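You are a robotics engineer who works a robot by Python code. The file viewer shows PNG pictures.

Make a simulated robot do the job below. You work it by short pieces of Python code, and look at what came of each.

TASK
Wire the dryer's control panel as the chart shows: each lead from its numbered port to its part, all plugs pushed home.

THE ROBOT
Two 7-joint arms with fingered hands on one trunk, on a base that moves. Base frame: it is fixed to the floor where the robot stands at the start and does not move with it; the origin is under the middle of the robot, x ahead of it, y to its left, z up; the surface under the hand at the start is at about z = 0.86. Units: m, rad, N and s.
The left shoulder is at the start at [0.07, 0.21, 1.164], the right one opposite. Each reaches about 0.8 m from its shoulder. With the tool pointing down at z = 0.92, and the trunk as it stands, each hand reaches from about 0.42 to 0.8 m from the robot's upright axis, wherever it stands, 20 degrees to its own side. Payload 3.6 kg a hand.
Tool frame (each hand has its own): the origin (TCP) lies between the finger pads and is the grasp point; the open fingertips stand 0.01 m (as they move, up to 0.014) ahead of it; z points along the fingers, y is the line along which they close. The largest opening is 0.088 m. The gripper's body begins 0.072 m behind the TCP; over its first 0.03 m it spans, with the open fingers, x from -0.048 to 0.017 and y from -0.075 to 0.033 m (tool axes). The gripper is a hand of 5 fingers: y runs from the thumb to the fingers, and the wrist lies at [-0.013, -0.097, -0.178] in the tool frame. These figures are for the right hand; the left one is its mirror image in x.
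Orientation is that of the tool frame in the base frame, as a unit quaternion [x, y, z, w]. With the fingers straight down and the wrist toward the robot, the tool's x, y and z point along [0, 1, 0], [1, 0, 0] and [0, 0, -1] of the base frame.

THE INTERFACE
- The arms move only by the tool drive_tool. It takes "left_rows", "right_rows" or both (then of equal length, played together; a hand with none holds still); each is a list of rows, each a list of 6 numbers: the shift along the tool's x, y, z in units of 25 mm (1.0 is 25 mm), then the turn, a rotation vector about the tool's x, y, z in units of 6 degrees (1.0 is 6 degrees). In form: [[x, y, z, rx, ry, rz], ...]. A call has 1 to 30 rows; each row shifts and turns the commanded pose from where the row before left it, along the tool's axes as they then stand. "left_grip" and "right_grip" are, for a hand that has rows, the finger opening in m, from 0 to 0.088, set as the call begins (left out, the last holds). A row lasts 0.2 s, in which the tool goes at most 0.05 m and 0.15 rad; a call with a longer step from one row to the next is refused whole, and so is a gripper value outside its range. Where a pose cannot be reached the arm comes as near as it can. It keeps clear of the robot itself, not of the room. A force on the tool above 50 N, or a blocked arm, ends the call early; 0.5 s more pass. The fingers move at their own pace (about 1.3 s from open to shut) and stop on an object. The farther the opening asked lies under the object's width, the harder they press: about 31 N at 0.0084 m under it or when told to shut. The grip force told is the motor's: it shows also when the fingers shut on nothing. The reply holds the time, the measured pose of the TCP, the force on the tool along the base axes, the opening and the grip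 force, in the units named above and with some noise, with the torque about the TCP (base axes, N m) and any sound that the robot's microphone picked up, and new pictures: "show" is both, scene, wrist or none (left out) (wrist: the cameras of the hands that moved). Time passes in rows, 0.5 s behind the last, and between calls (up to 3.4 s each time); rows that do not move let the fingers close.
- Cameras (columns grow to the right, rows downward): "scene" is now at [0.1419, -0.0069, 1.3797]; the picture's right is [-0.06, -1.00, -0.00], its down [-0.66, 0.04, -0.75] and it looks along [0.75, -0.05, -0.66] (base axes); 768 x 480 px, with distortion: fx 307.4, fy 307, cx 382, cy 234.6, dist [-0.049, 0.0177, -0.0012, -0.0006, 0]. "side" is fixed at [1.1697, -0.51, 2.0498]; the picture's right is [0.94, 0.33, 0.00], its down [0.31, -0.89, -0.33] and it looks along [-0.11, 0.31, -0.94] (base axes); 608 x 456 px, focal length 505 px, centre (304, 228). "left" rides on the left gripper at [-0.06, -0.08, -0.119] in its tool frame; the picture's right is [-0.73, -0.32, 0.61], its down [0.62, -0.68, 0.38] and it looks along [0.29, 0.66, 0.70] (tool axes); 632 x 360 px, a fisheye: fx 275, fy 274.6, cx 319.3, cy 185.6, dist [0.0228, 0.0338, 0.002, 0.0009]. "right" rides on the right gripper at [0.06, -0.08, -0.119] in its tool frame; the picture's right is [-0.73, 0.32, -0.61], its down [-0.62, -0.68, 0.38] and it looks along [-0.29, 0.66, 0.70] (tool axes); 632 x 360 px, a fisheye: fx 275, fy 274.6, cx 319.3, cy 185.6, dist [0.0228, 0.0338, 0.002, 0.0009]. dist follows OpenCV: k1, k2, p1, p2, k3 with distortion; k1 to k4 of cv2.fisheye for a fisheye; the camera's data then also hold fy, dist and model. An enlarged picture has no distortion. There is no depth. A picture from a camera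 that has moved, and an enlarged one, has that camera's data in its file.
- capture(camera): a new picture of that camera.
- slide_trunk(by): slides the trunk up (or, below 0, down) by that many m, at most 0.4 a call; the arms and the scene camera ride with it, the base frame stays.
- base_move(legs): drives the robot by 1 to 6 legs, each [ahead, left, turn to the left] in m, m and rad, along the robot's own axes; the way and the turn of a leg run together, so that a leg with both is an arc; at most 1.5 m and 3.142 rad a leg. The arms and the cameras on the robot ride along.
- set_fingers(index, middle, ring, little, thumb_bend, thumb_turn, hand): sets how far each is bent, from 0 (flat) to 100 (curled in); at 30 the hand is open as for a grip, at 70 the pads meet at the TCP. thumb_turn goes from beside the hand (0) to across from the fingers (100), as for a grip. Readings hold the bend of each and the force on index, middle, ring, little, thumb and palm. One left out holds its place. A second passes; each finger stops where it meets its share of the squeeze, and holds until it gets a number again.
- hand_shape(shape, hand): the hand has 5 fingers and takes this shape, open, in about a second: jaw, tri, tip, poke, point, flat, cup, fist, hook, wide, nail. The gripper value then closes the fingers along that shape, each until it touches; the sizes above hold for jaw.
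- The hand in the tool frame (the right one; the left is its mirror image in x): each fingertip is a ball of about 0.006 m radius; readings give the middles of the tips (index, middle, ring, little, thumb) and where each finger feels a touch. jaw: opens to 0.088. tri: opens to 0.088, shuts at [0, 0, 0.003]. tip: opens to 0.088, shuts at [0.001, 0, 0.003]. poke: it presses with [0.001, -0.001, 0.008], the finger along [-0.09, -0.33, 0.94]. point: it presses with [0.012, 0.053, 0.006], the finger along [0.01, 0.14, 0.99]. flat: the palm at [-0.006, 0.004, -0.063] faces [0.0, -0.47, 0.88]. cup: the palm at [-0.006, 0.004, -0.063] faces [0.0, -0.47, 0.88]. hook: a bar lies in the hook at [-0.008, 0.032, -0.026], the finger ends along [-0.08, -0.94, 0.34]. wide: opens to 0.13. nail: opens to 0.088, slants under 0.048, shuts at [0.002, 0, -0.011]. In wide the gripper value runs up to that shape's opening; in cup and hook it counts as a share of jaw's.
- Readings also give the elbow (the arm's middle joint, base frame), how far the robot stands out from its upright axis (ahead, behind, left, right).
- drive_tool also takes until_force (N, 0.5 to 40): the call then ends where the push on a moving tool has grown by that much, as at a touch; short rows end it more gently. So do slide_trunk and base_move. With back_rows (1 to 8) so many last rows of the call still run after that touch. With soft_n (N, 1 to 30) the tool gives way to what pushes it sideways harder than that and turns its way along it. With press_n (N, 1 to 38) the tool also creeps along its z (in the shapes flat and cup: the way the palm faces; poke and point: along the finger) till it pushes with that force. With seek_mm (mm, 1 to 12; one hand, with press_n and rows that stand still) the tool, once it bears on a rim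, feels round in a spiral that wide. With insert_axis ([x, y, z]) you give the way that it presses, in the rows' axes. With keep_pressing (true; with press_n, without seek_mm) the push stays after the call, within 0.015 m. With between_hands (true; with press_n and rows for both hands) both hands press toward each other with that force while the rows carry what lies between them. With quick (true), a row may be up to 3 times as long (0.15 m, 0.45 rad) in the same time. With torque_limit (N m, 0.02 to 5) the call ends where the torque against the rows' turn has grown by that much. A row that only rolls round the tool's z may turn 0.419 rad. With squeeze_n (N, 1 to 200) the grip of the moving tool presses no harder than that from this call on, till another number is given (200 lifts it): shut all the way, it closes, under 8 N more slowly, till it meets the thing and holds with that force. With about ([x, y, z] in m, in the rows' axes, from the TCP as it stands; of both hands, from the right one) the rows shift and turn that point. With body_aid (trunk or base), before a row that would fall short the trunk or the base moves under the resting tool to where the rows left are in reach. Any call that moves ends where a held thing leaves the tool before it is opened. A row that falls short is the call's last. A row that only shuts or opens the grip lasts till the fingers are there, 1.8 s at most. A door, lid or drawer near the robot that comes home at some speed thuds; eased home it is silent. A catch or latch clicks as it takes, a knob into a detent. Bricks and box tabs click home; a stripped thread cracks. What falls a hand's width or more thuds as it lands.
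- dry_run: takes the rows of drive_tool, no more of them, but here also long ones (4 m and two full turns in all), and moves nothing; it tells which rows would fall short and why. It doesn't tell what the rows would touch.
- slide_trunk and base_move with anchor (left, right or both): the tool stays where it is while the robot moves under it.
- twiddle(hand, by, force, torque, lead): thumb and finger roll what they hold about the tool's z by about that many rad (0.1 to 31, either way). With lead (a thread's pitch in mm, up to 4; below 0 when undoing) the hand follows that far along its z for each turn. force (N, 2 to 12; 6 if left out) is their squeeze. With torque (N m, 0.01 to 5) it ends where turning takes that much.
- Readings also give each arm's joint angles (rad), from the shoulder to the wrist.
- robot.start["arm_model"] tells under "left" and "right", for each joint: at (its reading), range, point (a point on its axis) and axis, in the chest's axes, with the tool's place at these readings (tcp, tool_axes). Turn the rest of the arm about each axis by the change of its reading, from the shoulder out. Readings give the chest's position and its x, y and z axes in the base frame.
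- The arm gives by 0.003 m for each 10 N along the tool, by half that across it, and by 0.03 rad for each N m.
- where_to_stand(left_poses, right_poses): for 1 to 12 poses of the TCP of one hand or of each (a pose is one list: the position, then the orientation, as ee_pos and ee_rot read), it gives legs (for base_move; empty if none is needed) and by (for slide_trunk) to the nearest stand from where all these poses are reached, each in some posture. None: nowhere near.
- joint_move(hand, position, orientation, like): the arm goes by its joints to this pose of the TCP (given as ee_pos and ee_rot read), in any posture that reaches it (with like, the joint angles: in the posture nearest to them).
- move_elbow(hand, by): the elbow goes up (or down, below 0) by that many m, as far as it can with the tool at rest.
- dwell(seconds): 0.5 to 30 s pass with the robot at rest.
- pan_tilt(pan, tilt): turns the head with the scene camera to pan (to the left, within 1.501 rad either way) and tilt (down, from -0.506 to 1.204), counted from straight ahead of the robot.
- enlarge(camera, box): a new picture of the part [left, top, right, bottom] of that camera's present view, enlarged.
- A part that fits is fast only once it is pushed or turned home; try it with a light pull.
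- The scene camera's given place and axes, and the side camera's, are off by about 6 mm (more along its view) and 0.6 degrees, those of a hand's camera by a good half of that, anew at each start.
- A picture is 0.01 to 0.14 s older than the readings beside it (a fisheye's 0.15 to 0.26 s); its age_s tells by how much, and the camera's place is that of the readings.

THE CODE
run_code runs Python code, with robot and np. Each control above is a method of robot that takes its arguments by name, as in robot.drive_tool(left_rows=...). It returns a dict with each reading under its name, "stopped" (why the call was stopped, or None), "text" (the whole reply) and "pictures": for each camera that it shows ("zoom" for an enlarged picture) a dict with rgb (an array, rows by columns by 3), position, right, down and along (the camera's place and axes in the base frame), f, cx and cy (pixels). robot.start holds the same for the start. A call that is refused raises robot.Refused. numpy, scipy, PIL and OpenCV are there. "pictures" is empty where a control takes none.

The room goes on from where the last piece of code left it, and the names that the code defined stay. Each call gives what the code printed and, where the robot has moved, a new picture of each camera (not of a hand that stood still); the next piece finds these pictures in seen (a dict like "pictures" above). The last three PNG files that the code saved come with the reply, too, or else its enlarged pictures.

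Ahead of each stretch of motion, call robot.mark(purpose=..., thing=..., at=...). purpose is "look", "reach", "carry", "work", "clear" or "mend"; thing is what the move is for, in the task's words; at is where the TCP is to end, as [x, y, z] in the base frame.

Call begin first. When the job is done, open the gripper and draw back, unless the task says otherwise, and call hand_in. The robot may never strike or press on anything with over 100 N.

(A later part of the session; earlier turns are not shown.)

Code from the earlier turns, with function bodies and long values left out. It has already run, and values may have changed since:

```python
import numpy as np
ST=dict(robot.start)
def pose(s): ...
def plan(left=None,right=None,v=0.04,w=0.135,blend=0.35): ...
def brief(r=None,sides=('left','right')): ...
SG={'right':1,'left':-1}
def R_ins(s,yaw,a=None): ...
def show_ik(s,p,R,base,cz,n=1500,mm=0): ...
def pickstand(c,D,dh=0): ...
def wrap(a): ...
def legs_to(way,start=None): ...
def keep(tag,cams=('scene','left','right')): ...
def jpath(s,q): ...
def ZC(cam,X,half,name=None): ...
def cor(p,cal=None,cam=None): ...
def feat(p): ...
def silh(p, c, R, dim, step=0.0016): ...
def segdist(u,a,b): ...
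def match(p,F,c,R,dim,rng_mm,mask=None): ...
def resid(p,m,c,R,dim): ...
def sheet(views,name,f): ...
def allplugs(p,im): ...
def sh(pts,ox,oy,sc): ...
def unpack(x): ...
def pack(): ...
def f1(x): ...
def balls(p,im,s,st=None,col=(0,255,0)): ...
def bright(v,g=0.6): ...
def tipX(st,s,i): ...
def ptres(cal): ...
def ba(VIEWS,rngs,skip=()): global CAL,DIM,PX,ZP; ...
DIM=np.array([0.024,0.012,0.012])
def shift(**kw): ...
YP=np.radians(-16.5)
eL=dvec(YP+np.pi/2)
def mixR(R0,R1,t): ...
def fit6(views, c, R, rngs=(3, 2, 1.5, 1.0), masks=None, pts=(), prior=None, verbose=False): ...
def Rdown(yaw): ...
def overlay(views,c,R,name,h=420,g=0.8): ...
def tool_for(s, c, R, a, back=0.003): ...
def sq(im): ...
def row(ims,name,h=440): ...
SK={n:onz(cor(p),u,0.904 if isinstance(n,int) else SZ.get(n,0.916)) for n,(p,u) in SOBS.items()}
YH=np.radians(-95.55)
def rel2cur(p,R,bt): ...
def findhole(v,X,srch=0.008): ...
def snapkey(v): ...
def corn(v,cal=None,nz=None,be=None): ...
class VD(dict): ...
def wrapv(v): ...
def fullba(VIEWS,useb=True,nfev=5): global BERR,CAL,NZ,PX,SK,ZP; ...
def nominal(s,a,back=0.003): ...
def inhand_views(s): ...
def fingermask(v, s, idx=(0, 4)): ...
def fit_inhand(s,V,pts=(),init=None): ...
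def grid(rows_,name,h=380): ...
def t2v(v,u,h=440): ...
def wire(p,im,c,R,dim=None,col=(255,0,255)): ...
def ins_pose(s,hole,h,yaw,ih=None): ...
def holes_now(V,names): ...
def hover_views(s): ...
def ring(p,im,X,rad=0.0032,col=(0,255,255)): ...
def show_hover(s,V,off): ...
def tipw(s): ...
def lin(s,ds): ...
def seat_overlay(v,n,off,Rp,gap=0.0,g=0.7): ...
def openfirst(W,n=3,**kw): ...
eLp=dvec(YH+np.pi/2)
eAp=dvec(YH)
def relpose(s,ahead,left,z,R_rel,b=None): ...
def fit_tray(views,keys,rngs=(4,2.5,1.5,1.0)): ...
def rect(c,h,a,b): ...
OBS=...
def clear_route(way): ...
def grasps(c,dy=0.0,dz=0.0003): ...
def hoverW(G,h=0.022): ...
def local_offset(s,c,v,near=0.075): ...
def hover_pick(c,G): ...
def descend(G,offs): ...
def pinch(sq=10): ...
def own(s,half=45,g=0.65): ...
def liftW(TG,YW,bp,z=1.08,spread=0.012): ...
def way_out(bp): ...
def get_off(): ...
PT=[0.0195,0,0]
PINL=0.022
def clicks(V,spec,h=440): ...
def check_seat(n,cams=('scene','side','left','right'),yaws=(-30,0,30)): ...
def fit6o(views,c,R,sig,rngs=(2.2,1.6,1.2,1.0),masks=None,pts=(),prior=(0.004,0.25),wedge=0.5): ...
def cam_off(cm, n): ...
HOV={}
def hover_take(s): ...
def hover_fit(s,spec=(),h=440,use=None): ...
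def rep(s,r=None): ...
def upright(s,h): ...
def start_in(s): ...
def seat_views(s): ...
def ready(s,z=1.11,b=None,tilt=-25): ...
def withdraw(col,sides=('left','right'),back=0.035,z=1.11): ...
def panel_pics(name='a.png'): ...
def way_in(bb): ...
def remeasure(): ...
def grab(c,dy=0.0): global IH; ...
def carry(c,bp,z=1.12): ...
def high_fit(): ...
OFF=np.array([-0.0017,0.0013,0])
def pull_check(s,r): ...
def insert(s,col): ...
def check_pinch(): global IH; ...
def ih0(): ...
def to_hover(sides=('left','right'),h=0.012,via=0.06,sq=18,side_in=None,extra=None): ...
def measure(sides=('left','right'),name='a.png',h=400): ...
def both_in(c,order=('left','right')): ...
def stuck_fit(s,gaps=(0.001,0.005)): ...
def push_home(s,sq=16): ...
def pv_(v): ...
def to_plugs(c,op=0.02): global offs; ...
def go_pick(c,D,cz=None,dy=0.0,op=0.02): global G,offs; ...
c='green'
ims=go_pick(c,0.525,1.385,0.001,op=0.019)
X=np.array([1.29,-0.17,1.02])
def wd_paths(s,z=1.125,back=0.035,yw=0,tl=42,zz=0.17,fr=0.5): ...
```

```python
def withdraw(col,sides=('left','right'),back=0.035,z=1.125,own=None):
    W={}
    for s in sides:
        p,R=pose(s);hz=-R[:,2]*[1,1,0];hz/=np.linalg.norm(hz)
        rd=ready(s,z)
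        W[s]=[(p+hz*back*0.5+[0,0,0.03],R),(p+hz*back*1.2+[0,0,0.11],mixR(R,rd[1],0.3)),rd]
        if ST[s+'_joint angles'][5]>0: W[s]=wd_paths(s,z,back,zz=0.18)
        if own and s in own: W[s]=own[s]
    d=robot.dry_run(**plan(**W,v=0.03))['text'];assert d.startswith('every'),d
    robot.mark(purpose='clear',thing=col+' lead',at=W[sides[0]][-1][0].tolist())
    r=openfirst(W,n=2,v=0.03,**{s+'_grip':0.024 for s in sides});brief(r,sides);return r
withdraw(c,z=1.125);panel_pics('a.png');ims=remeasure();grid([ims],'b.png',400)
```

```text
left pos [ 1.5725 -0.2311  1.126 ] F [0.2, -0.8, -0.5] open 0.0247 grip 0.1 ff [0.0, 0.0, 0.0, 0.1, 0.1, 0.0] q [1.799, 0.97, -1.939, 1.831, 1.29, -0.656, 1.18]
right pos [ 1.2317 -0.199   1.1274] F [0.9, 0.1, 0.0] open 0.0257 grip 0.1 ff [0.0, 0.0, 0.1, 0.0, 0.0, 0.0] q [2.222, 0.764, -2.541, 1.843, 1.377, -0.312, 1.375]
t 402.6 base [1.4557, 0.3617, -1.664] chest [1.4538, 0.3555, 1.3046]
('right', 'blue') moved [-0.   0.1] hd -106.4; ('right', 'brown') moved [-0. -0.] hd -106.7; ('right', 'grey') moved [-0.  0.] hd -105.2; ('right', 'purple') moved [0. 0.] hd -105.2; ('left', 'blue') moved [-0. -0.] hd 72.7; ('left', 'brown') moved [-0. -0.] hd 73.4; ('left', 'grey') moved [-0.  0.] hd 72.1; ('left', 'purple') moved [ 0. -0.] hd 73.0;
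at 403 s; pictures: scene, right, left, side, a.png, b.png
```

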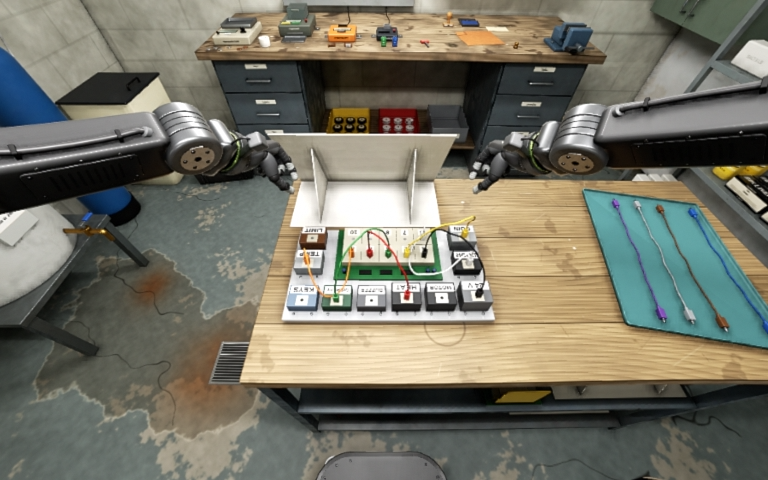

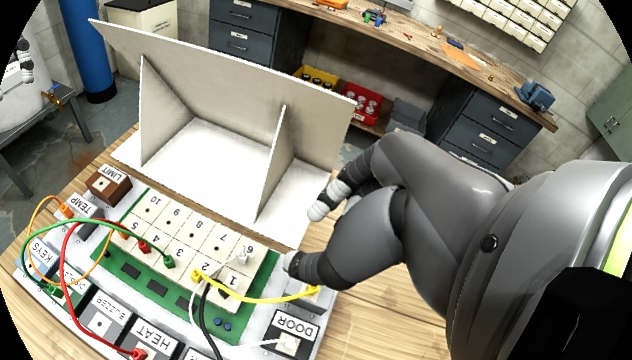

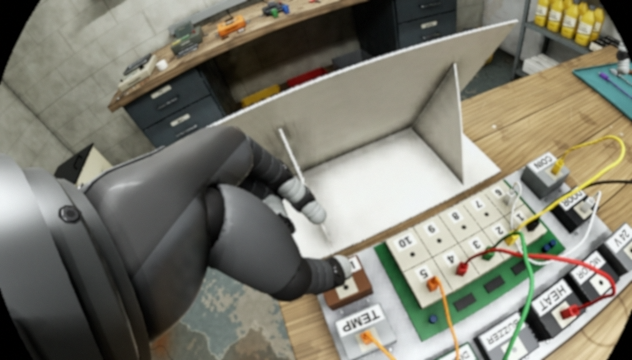

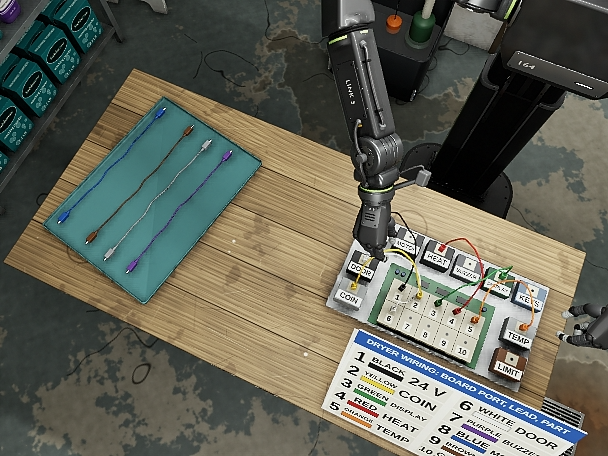

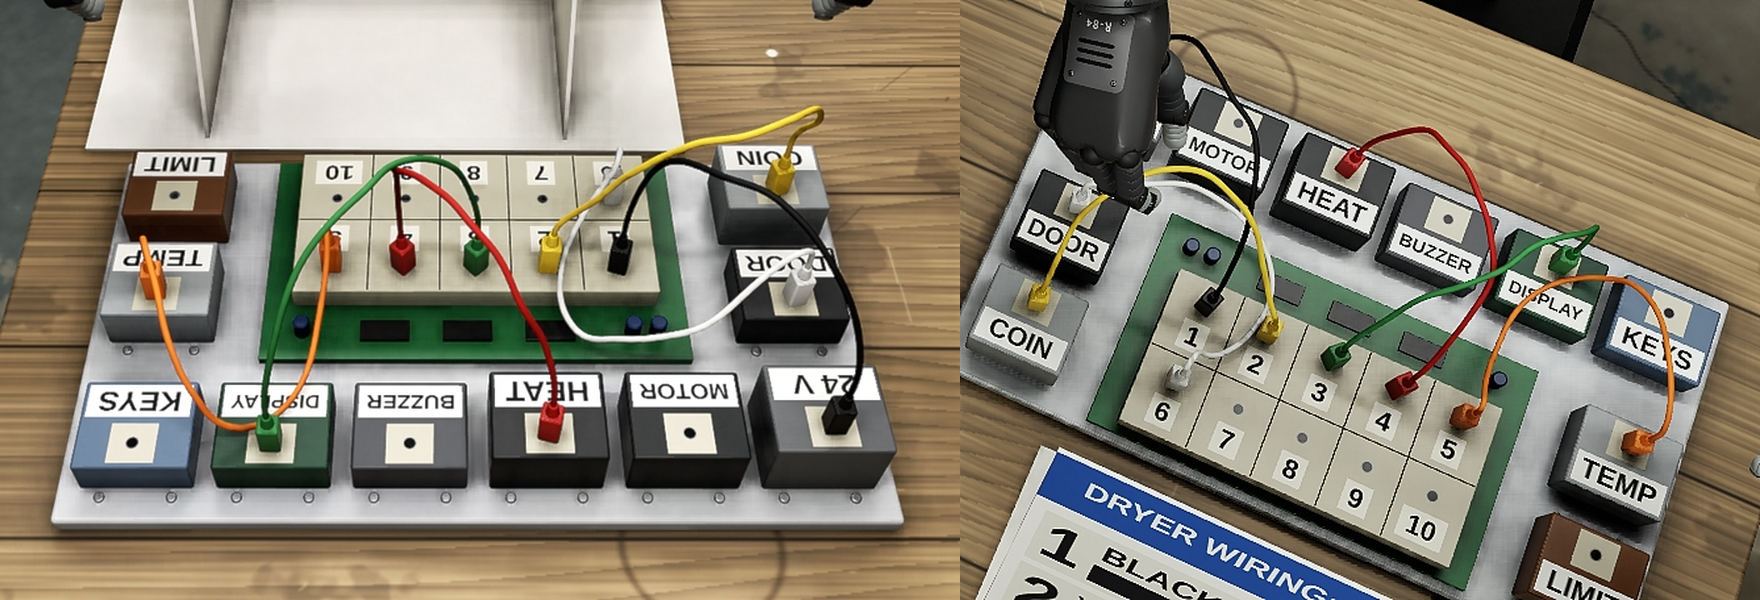

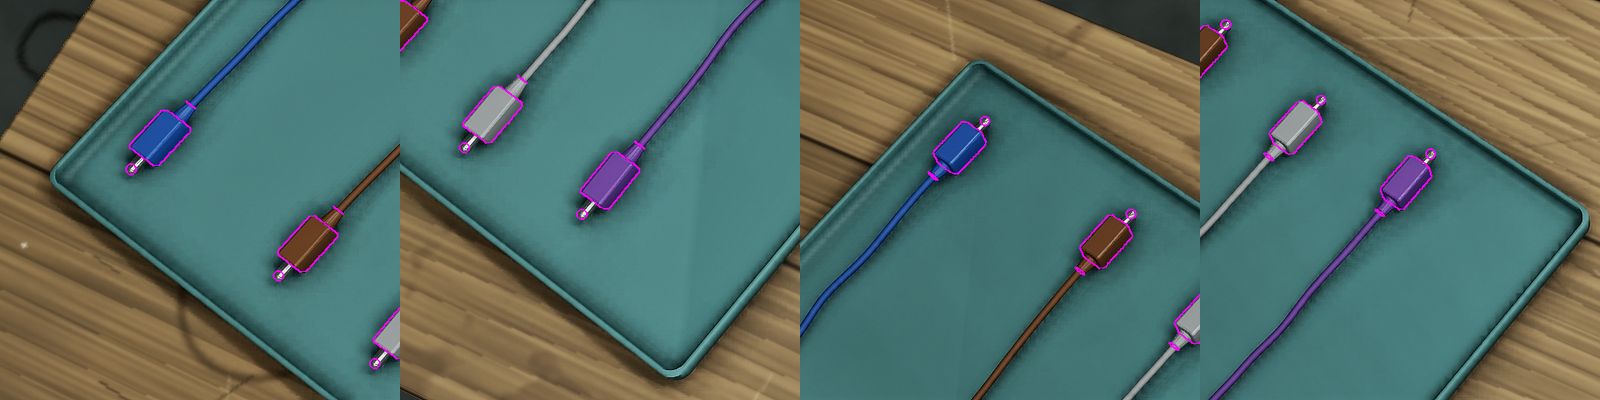

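```python
IH=ih0()
for b_,cz in[((1.52,0.355,YH),1.255),((1.52,0.38,YH),1.255),((1.49,0.355,YH),1.255)]:
  for s,n,y_ in(('right',10,25),('right',10,15),('left','KEYS',0)):
    p,R=ins_pose(s,SK[n],-0.014,YH+np.radians(y_));print(b_[:2],s,y_);show_ik(s,p,R,b_,cz,400,0.3)
print(clear_route([(1.52,0.355,YH)]),{k:(v.min(0).round(2),v.max(0).round(2)) for k,v in OBS.items()})
print(np.round(pickstand('grey',0.65),3))
```

```text
(1.52, 0.355) right 25
   elbow [1.28 0.06 1.07] m 0.40 [ 0.86  0.03 -0.44  0.7   1.2  -1.01 -0.21]
   elbow [1.24 0.04 1.11] m 0.61 [ 1.03  0.2  -1.16  0.7   1.89 -0.76 -0.2 ]
   elbow [1.24 0.02 1.17] m 0.45 [ 1.33  0.19 -2.07  0.7  -0.1   0.56  2.55]
   elbow [1.25 0.02 1.18] m 0.41 [ 1.36  0.17 -2.16  0.7   0.04  0.56  2.49]
   elbow [1.24 0.04 1.12] m 0.62 [ 1.09  0.22 -1.34  0.7   2.08 -0.7  -0.24]
   elbow [1.24 0.03 1.13] m 0.55 [ 1.15  0.23 -1.53  0.7   2.31 -0.65 -0.3 ]
(1.52, 0.355) right 15
   elbow [1.23 0.07 1.07] m 0.64 [ 0.87  0.24 -0.91  0.96  1.38 -0.71  0.2 ]
   elbow [1.21 0.05 1.12] m 0.73 [ 1.11  0.33 -1.48  0.96  1.9  -0.45  0.17]
   elbow [1.22 0.02 1.19] m 0.41 [ 1.4   0.26 -2.15  0.96  0.03  0.26  2.58]
   elbow [1.21 0.04 1.13] m 0.74 [ 1.15  0.33 -1.57  0.96  2.01 -0.41  0.13]
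(1.52, 0.355) left 0
   elbow [1.82 0.24 0.96] m 0.35 [-0.05  0.34 -0.12  2.02  0.78 -1.06  0.47]
   elbow [1.92 0.2  1.02] m 0.50 [ 0.09  0.74 -0.48  2.02  0.79 -0.75  0.86]
   elbow [1.95 0.17 1.07] m 0.50 [ 0.3   0.94 -0.8   2.02  0.7  -0.58  1.17]
   elbow [1.96 0.13 1.11] m 0.50 [ 0.59  1.04 -1.18  2.02  0.53 -0.46  1.5 ]
   elbow [1.97 0.12 1.13] m 0.50 [ 0.76  1.07 -1.38  2.02  0.41 -0.42  1.68]
   elbow [1.96 0.09 1.18] m 0.50 [ 1.15  1.06 -1.86  2.02  0.05 -0.37  2.19]
   elbow [1.84 0.24 0.97] m 0.40 [-0.04  0.42 -0.17  2.02 -2.35  1.01 -2.6 ]
   elbow [1.91 0.21 1.02] m 0.50 [ 0.06  0.7  -0.43  2.02 -2.34  0.78 -2.32]
   elbow [1.94 0.18 1.05] m 0.48 [ 0.18  0.85 -0.64  2.02 -2.39  0.65 -2.13]
   elbow [1.95 0.16 1.08] m 0.40 [ 0.33  0.95 -0.85  2.02 -2.46  0.56 -1.94]
(1.52, 0.38) right 25
(1.52, 0.38) right 15
   elbow [1.29 0.09 1.07] m 0.41 [ 0.85  0.01 -0.43  0.71  1.09 -0.88 -0.04]
   elbow [1.24 0.07 1.12] m 0.60 [ 1.07  0.2  -1.27  0.71  1.87 -0.58 -0.  ]
   elbow [1.25 0.04 1.17] m 0.38 [ 1.35  0.16 -2.15  0.71  0.01  0.4   2.62]
   elbow [1.25 0.04 1.18] m 0.38 [ 1.37  0.15 -2.19  0.71  0.09  0.4   2.58]
   elbow [1.24 0.06 1.12] m 0.61 [ 1.1   0.21 -1.38  0.71  1.99 -0.55 -0.03]
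   elbow [1.24 0.06 1.13] m 0.62 [ 1.15  0.22 -1.53  0.71  2.18 -0.5  -0.08]
(1.52, 0.38) left 0
   elbow [1.84 0.24 0.97] m 0.40 [ 0.04  0.41 -0.18  1.93  0.81 -1.01  0.51]
   elbow [1.9  0.21 1.02] m 0.58 [ 0.15  0.7  -0.48  1.93  0.85 -0.77  0.79]
   elbow [1.94 0.18 1.07] m 0.58 [ 0.36  0.89 -0.81  1.93  0.79 -0.58  1.07]
   elbow [1.96 0.14 1.12] m 0.58 [ 0.74  1.02 -1.3   1.93  0.59 -0.41  1.49]
   elbow [1.96 0.14 1.13] m 0.58 [ 0.77  1.02 -1.35  1.93  0.56 -0.4   1.53]
   elbow [1.95 0.1  1.18] m 0.58 [ 1.18  1.02 -1.85  1.93  0.15 -0.32  2.12]
   elbow [1.84 0.24 0.97] m 0.38 [ 0.04  0.41 -0.19  1.93 -2.33  1.01 -2.63]
   elbow [1.9  0.22 1.01] m 0.57 [ 0.14  0.67 -0.44  1.93 -2.29  0.8  -2.38]
   elbow [1.91 0.21 1.03] m 0.57 [ 0.18  0.73 -0.52  1.93 -2.3   0.74 -2.31]
   elbow [1.95 0.17 1.08] m 0.47 [ 0.46  0.94 -0.94  1.93 -2.39  0.53 -1.96]
   elbow [1.96 0.14 1.13] m 0.30 [ 0.75  1.02 -1.32  1.93 -2.56  0.41 -1.63]
(1.49, 0.355) right 25
   elbow [1.28 0.06 1.07] m 0.33 [ 0.84 -0.07 -0.29  0.68  1.02 -1.03 -0.21]
   elbow [1.23 0.04 1.11] m 0.55 [ 1.05  0.15 -1.2   0.68  1.88 -0.72 -0.16]
   elbow [1.23 0.02 1.17] m 0.42 [ 1.33  0.13 -2.09  0.68 -0.09  0.53  2.58]
   elbow [1.24 0.01 1.18] m 0.34 [ 1.37  0.1  -2.22  0.68  0.12  0.53  2.49]
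   elbow [1.23 0.03 1.12] m 0.57 [ 1.12  0.17 -1.42  0.68  2.13 -0.65 -0.21]
   elbow [1.22 0.03 1.13] m 0.57 [ 1.16  0.17 -1.55  0.68  2.29 -0.61 -0.26]
(1.49, 0.355) right 15
   elbow [1.22 0.07 1.07] m 0.58 [ 0.87  0.18 -0.93  0.94  1.32 -0.68  0.26]
   elbow [1.19 0.04 1.12] m 0.67 [ 1.11  0.27 -1.49  0.94  1.82 -0.43  0.26]
   elbow [1.19 0.04 1.13] m 0.67 [ 1.14  0.27 -1.55  0.94  1.9  -0.4   0.24]
   elbow [1.21 0.01 1.19] m 0.38 [ 1.4   0.2  -2.17  0.94  0.03  0.23  2.62]
   elbow [1.19 0.04 1.13] m 0.67 [ 1.14  0.27 -1.56  0.94  1.9  -0.4   0.24]
(1.49, 0.355) left 0
   elbow [1.81 0.25 0.97] m 0.37 [-0.08  0.42 -0.07  2.01  0.88 -1.04  0.44]
   elbow [1.89 0.22 1.02] m 0.50 [ 0.    0.75 -0.35  2.01  0.91 -0.76  0.72]
   elbow [1.93 0.19 1.07] m 0.50 [ 0.19  0.97 -0.67  2.01  0.85 -0.56  0.99]
   elbow [1.95 0.15 1.12] m 0.50 [ 0.52  1.11 -1.1   2.01  0.66 -0.4   1.36]
   elbow [1.95 0.13 1.15] m 0.50 [ 0.73  1.14 -1.36  2.01  0.5  -0.34  1.59]
   elbow [1.95 0.11 1.18] m 0.50 [ 1.09  1.14 -1.79  2.01  0.14 -0.29  2.07]
   elbow [1.89 0.22 1.02] m 0.50 [ 0.    0.75 -0.35  2.01 -2.23  0.76 -2.42]
   elbow [1.93 0.19 1.07] m 0.50 [ 0.15  0.94 -0.61  2.01 -2.28  0.58 -2.19]
   elbow [1.94 0.17 1.1 ] m 0.50 [ 0.32  1.04 -0.85  2.01 -2.36  0.48 -2.  ]
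   elbow [1.95 0.15 1.13] m 0.35 [ 0.56  1.12 -1.15  2.01 -2.51  0.39 -1.74]
{'leg': 0.086, 'tub': 0.294, 'shelf': 1.522, 'top': 0.071} {'leg': (array([ 0.44, -0.02]), array([1.69, 0.15])), 'tub': (array([0.76, 0.92]), array([1.26, 1.42])), 'shelf': (array([-0.3, -0.6]), array([-0.3 ,  0.95])), 'top': (array([ 0.37, -0.6 ]), array([1.71, 0.16]))}
[ 0.042  0.011 -0.288]
at 403 s; pictures: none, as the robot has not moved
```

```python
def liftW(TG,YW,bp,z=1.08,spread=0.012):
    W={}
    for s in SG:
        p,R=pose(s);inw=eL*SG[s]
        h=SK[TG[s]]-SG[s]*spread*eLp
        if h[1]<-0.245: h=h-0.025*eAp
        pc,Rc=rel2cur(np.r_[h[:2],z],R_ins(s,YW[s],np.radians(42)),bp)
        Rm=R_ins(s,YP,np.radians(42))
        W[s]=[(p+[0,0,0.04]+0.007*inw,mixR(R,Rm,0.14)),((p*0.6+pc*0.4)*[1,1,0]+[0,0,0.99],mixR(mixR(R,Rm,0.75),Rc,0.15)),(pc,Rc)]
    return W
c='grey';ims=go_pick(c,0.645,1.255,0.0,op=0.021);grid([ims],'a.png',500)
```

```text
[ 0.047  0.009 -0.288] {'leg': 0.111, 'tub': 0.169, 'shelf': 0.042, 'top': 0.074}
None [0.1353, 0.3811, -0.72]
{'leg': 0.129, 'tub': 0.635, 'shelf': 0.042, 'top': 0.107}
None [0.0534, 0.003, -0.274] None
left pos [ 0.7182 -0.0033  0.8947] F [-0.5, -0.4, 0.0] open 0.0206 grip 0.1 ff [0.0, 0.0, 0.0, 0.0, 0.0, 0.0] q [1.466, 0.127, -2.246, 1.1, 0.775, -1.265, 1.133]
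right pos [ 0.6138 -0.347   0.8939] F [-0.3, -0.1, -0.1] open 0.0219 grip 0.1 ff [0.0, 0.0, 0.0, 0.1, 0.1, 0.0] q [1.48, 0.175, -2.253, 1.155, 0.775, -1.288, 1.168]
t 417.9 base [0.0534, 0.003, -0.274] chest [0.0573, 0.0044, 1.2532]
left offset [0.9 2.6 0.4] to go [ -0.5   2.8 -21.7]
right offset [-0.7 -0.2  0.5] to go [ -1.4   2.4 -20.7]
{'right': ([-0.0005, 0.0158, 0.0027], [-0.0006, -0.0172, 0.0017]), 'left': ([-0.0003, 0.0161, 0.0032], [-0.0005, -0.0167, 0.0037])}
at 418 s; pictures: scene, right, left, side, a.png
```

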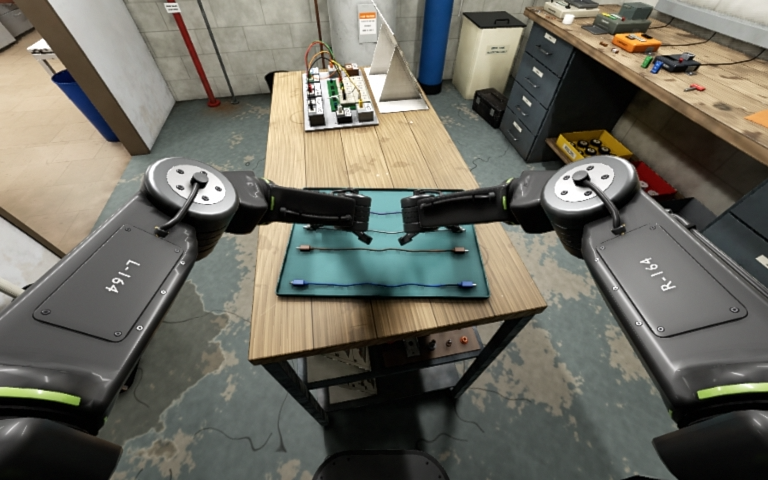

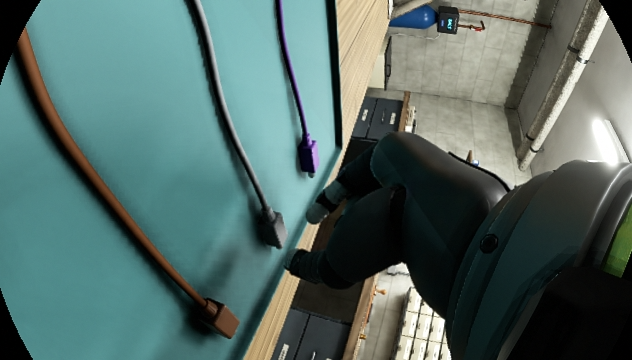

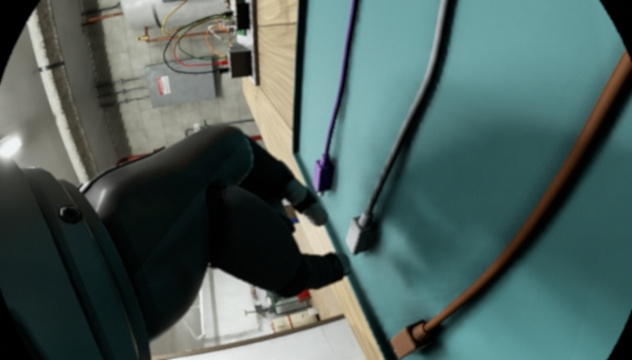

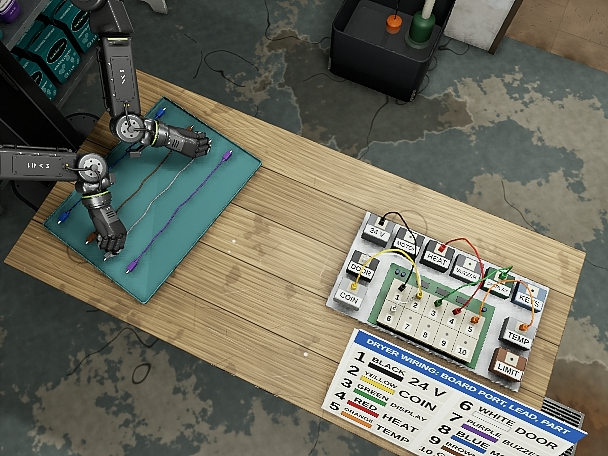

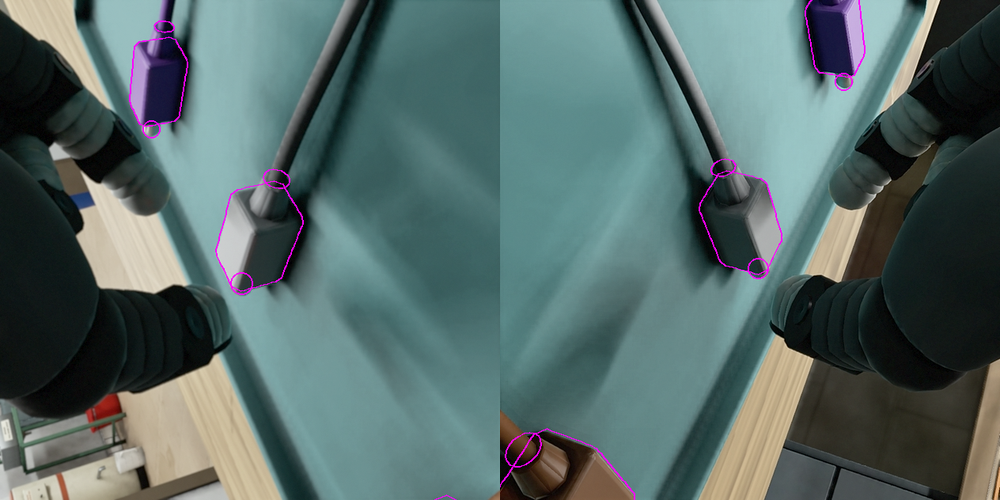

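```python
TG={'left':'KEYS','right':10};YW={'left':YH,'right':YH+np.radians(20)};bp=(1.52,0.355,YH)
ok=grab(c);print(ok)
if ok:
    carry(c,bp,1.135);IH=ih0();panel_pics('a.png')
    for s in SG: print(s,ST[s+'_fingertips'][0],ST[s+'_fingertips'][4],pose(s)[0].round(3))
```

```text
right left to go [-0.1 -1.3  0.4] F [-0.8, 0.0, -0.4] ff [0.2, 0.0, 0.1, 0.1, 0.3, 0.1]
left left to go [ 2.1 -0.4  0.2] F [0.0, -1.0, 2.9] ff [1.0, 0.0, 0.0, 0.1, 1.5, 0.0]
stop None
right open 0.0092 grip 7.2 tips [0.0013, 0.0092, 0.003] [0.0002, -0.0107, 0.0024] F [0.09, -0.15, 1.79]
left open 0.0072 grip 10.5 tips [-0.0006, 0.0108, 0.0039] [-0.0003, -0.0083, 0.0018] F [0.61, -0.43, 3.25]
True
left pos [0.5264 0.0029 1.135 ] F [-0.5, -0.3, 0.7] open 0.0077 grip 3.6 ff [4.7, 0.0, 0.0, 0.1, 4.7, 0.1] q [1.672, 1.26, -1.662, 2.328, 1.169, -0.695, 1.531]
right pos [ 0.6366 -0.1582  1.1341] F [-0.4, 0.4, -0.9] open 0.0094 grip 4.4 ff [4.3, 0.0, 0.0, 0.1, 4.2, 0.1] q [1.527, 0.583, -1.487, 1.435, 1.806, -0.719, 0.63]
t 425.7 base [0.0534, 0.003, -0.274] chest [0.0572, 0.0055, 1.256]
{'leg': 0.086, 'tub': 0.167, 'shelf': 0.049, 'top': 0.071}
None [1.5349, 0.3633, -1.666] None
right [0.0007, 0.0102, 0.0025] [-0.0005, -0.0103, 0.0023] [ 1.475 -0.239  1.134]
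left [0.0, 0.01, 0.0041] [0.0007, -0.0098, 0.0016] [ 1.615 -0.102  1.135]
at 436 s; pictures: scene, right, left, side, a.png
```

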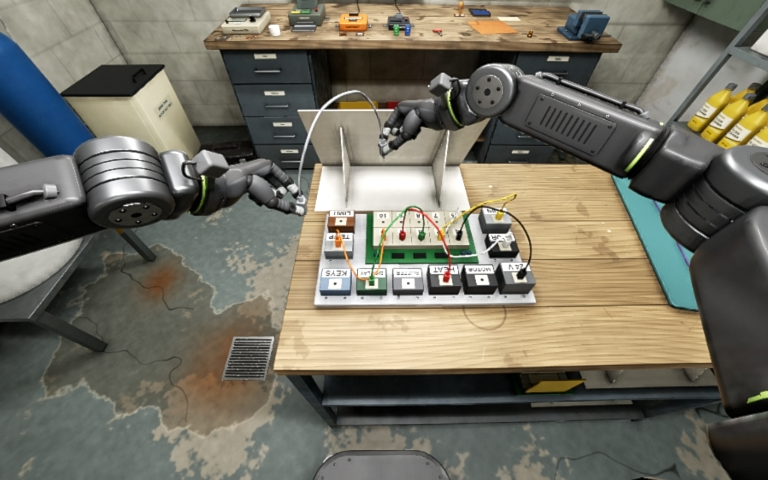

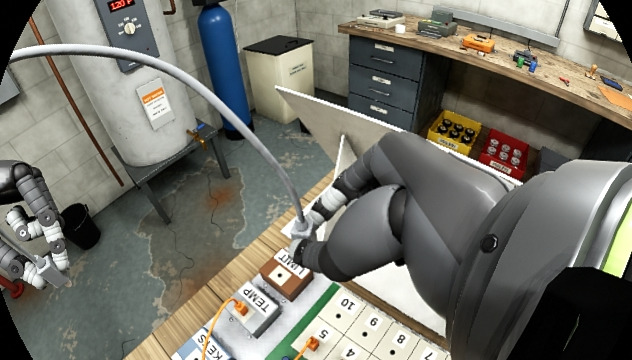

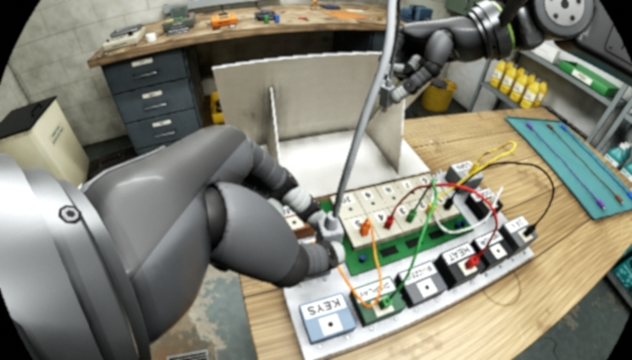

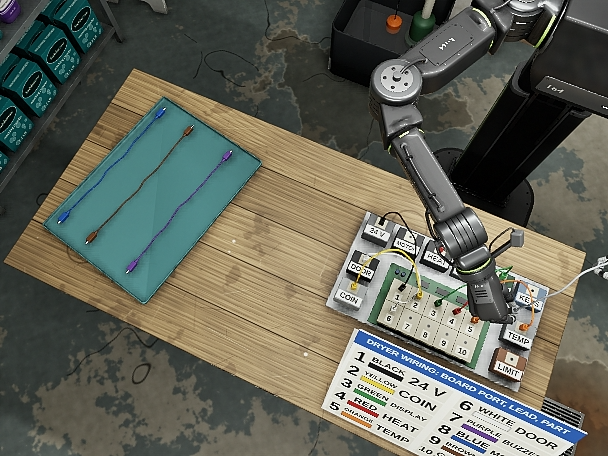

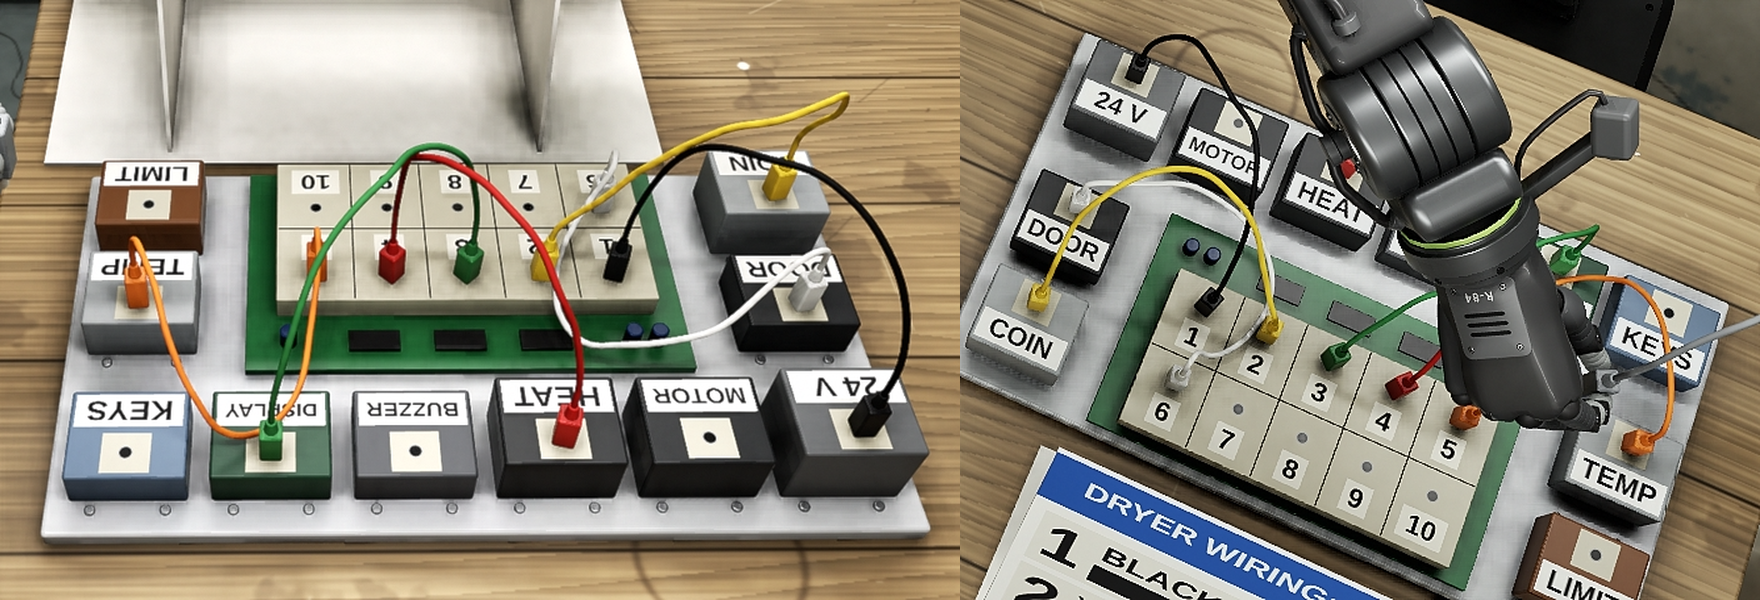

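```python
r=to_hover(extra={'right':[ins_pose('right',SK[10]+OFF-0.006*eAp,0.13,YW['right'])]});measure()
```

```text
left pos [ 1.5931 -0.1086  0.9351] F [0.5, 0.3, 0.2] open 0.0053 grip 7.9 ff [8.1, 0.0, 0.0, 0.0, 8.1, 0.0] q [1.061, 1.058, -1.655, 2.077, 0.323, -0.459, 1.92]
right pos [ 1.4693 -0.2735  0.9308] F [-0.5, -1.0, -0.8] open 0.0091 grip 7.8 ff [7.2, 0.0, 0.1, 0.0, 7.3, 0.0] q [1.117, 0.354, -1.356, 0.939, 1.915, -0.614, 0.049]
t 444.9 base [1.5348, 0.3634, -1.666] chest [1.5367, 0.3597, 1.2544]
left KEYS tip-hole [ 2.  -3.3 15.4] axis [ 0.161  0.035 -0.986] ih [-1.3  0.5  2.4] cost 2.6 offs [('left', [0.6, 3.8], 1), ('scene', [-3.2, 3.0], 2), ('right', [-3.4, 2.8], 2)] [[0.1, 0.2], [0.1, 0.0], [-0.1, -0.2]]
right 10 tip-hole [-1.1  1.3 11.1] axis [-0.08   0.015 -0.997] ih [-1.5 -2.2  5. ] cost 1.7 offs [('right', [-3.1, 3.2], 2), ('scene', [-3.4, 2.7], 3), ('left', [1.6, 3.3], 3)] [[-0.2, 0.0], [0.3, -0.1], [-0.2, 0.1]]
at 445 s; pictures: scene, right, left, side, a.png
```

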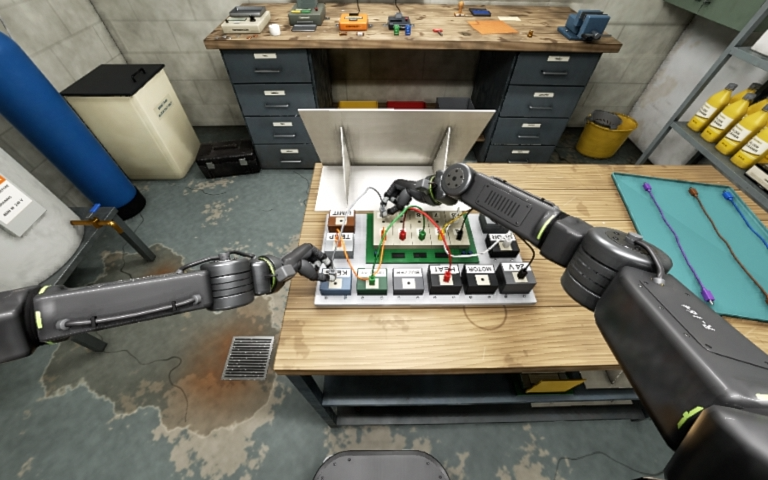

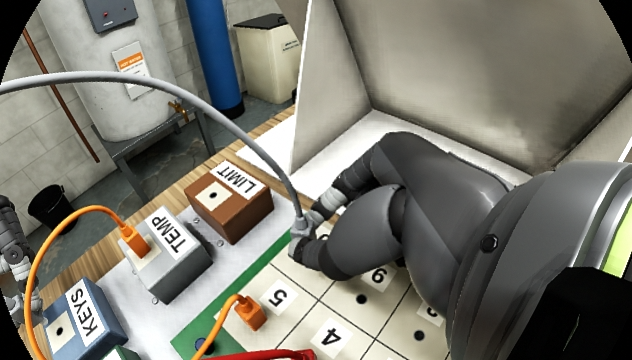

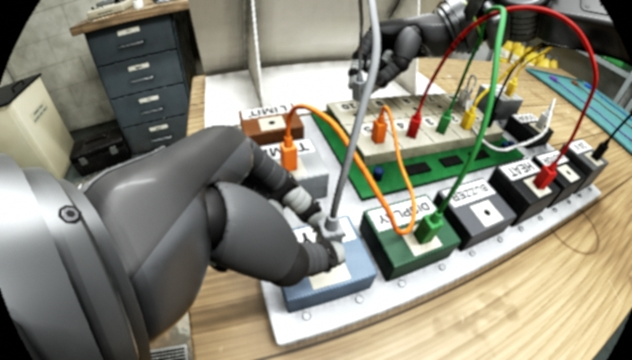

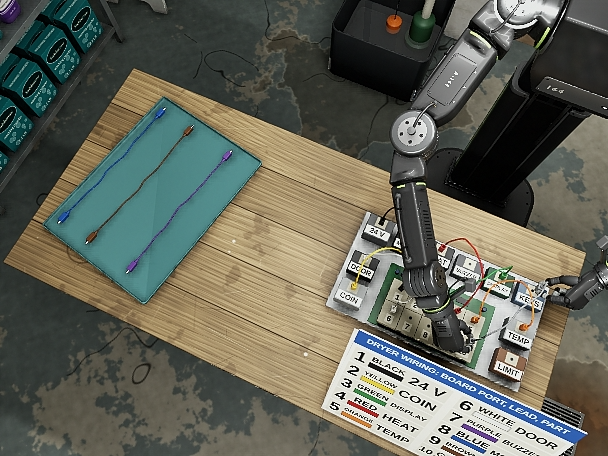

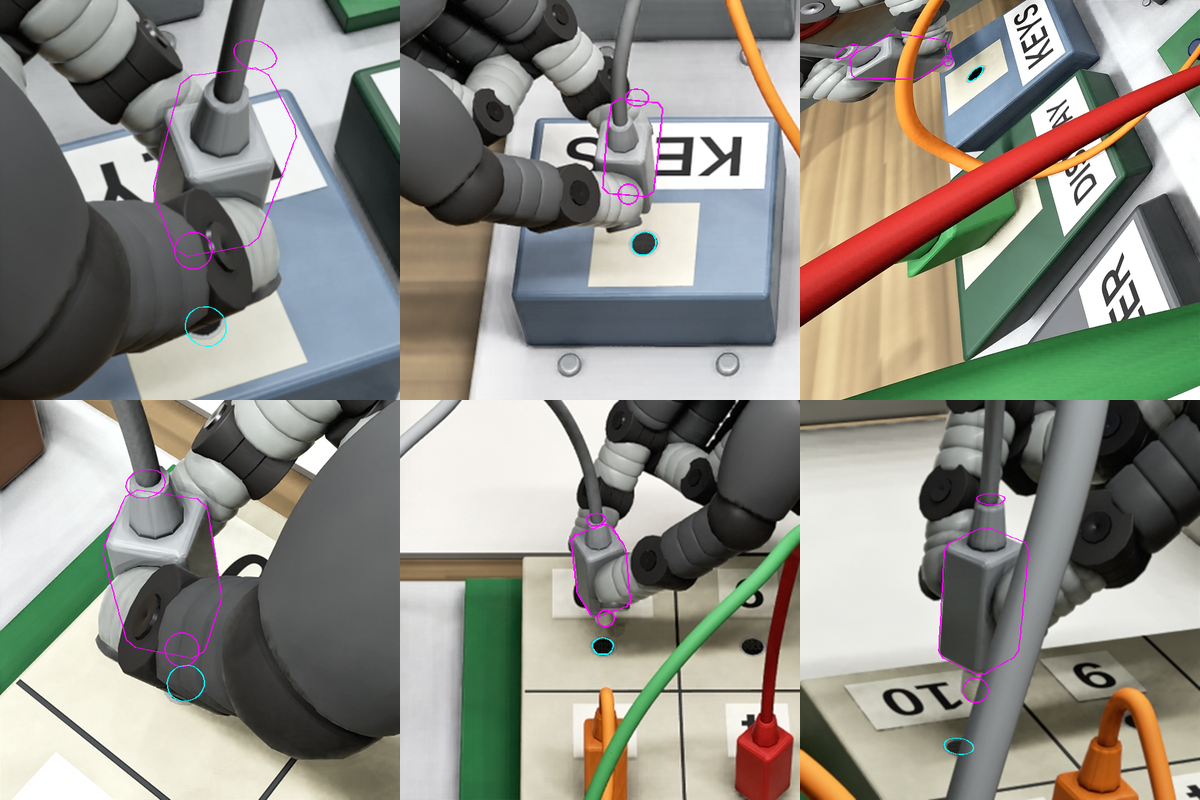

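```python
print(DIM,PT,PINL)
V=HOV['left']
X=pose('left')[0]-[0,0,0.008]
v3=ZC('right',X,26);v3['off']=V[2]['off'];v3['nh']=V[2]['nh']
v4=ZC('side',X,14)
print([ (v['cam'],v['rgb'].shape) for v in V])
grid([[bright(V[0],0.9),bright(V[1],0.9)],[bright(v3,0.9),bright(v4,0.9)]],'a.png',700)
```

```text
[0.024 0.012 0.012] [0.0195, 0, 0] 0.022
[('left', (632, 632, 3)), ('scene', (480, 768, 3)), ('right', (632, 632, 3))]
at 445 s; pictures: a.png
```

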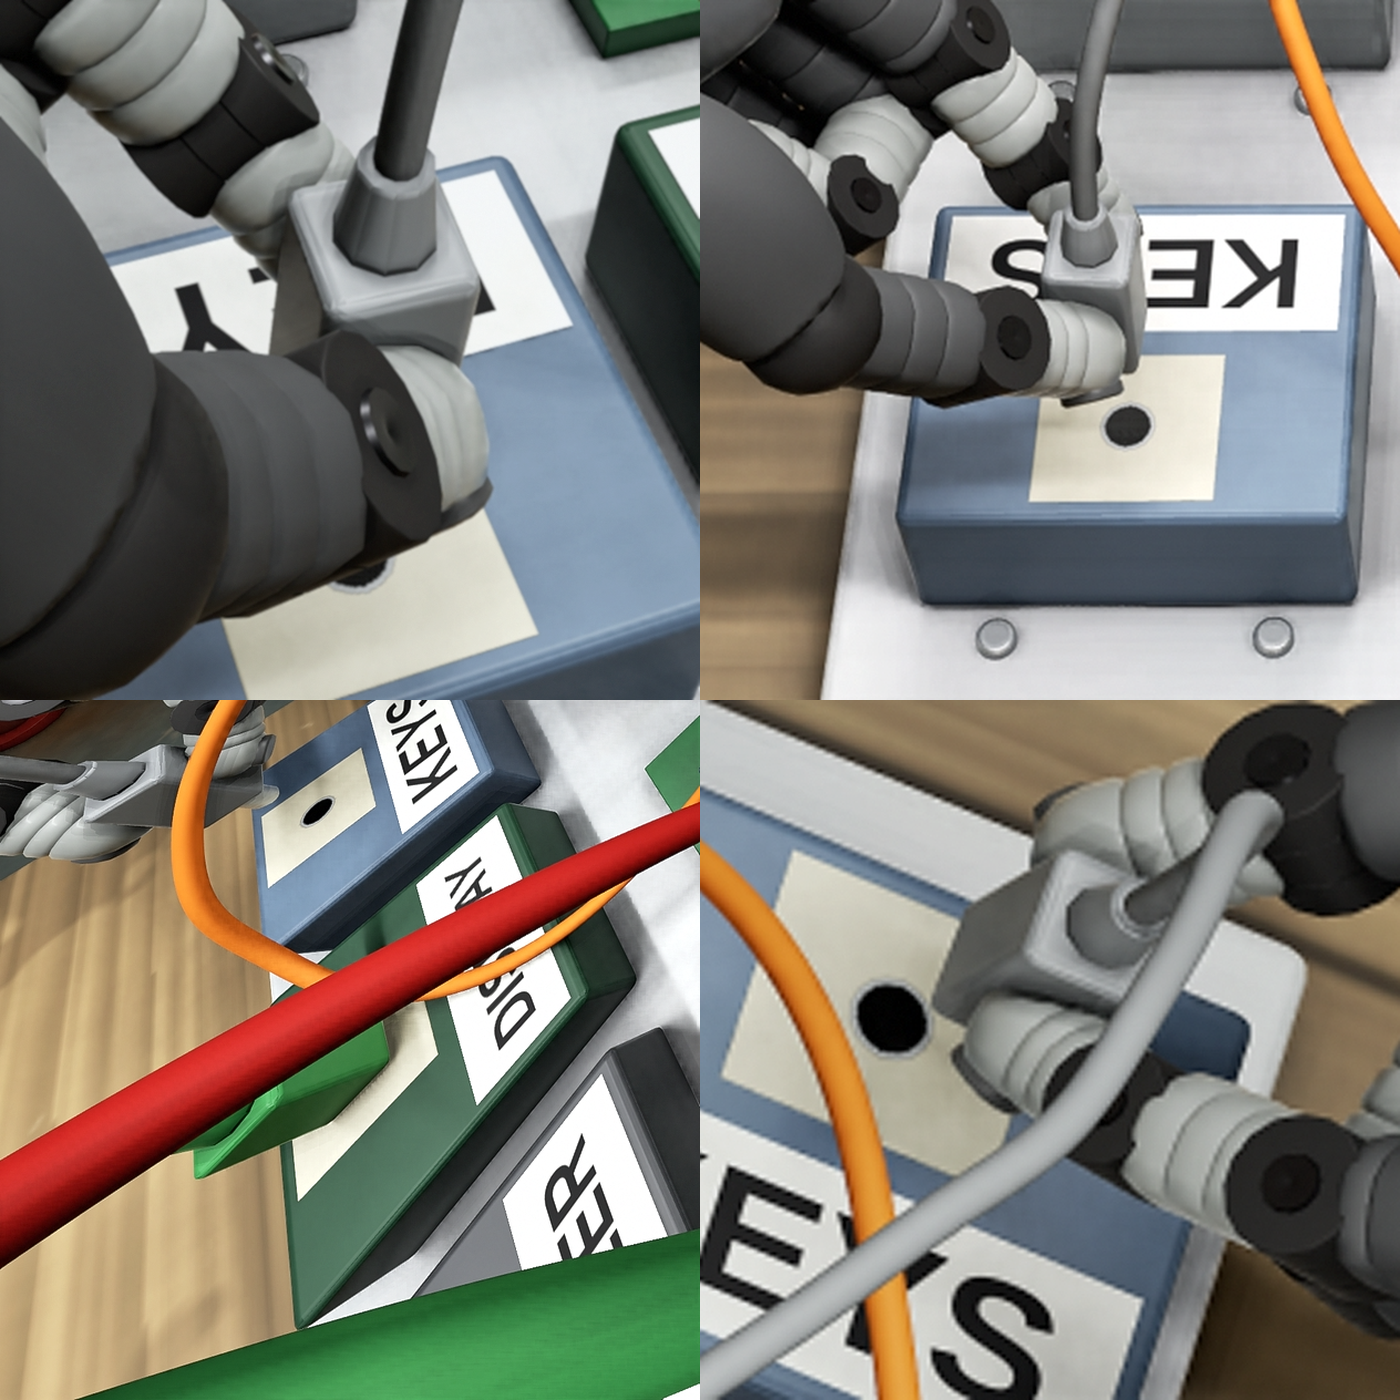

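```python
HOV['left'][2]=v3;IH['left']=ih0()['left']
spec=[(0,'r',(396,165)),(0,'t',(385,246)),(1,'r',(386,217)),(1,'t',(388,243)),(2,'r',(83,78)),(2,'p',(268,97))]
ims=hover_fit('left',spec,700);ims=hover_fit('left',spec,700)
ims2=hover_fit('right')
grid([ims,ims2],'a.png',600)
```

```text
left KEYS tip-hole [ 2.7 -0.8 11.5] axis [ 0.075  0.022 -0.997] ih [ 2.9 -2.5  3.6] cost 9.8 offs [('left', [0.6, 3.8], 1), ('scene', [-3.2, 3.0], 2), ('right', [-3.4, 2.8], 2)] [[0.4, 0.8], [0.0, -0.6], [0.1, -0.3]]
left KEYS tip-hole [ 2.9 -0.7 11.5] axis [ 0.08   0.022 -0.997] ih [ 3.  -2.5  3.5] cost 9.1 offs [('left', [0.6, 3.8], 1), ('scene', [-3.2, 3.0], 2), ('right', [-3.4, 2.8], 2)] [[0.4, 0.8], [0.0, -0.5], [0.0, -0.4]]
right 10 tip-hole [-1.1  1.2 11.1] axis [-0.081  0.013 -0.997] ih [-1.6 -2.2  5. ] cost 1.7 offs [('right', [-3.1, 3.2], 2), ('scene', [-3.4, 2.7], 3), ('left', [1.6, 3.3], 3)] [[-0.2, 0.0], [0.3, -0.1], [-0.2, 0.1]]
at 445 s; pictures: a.png
```

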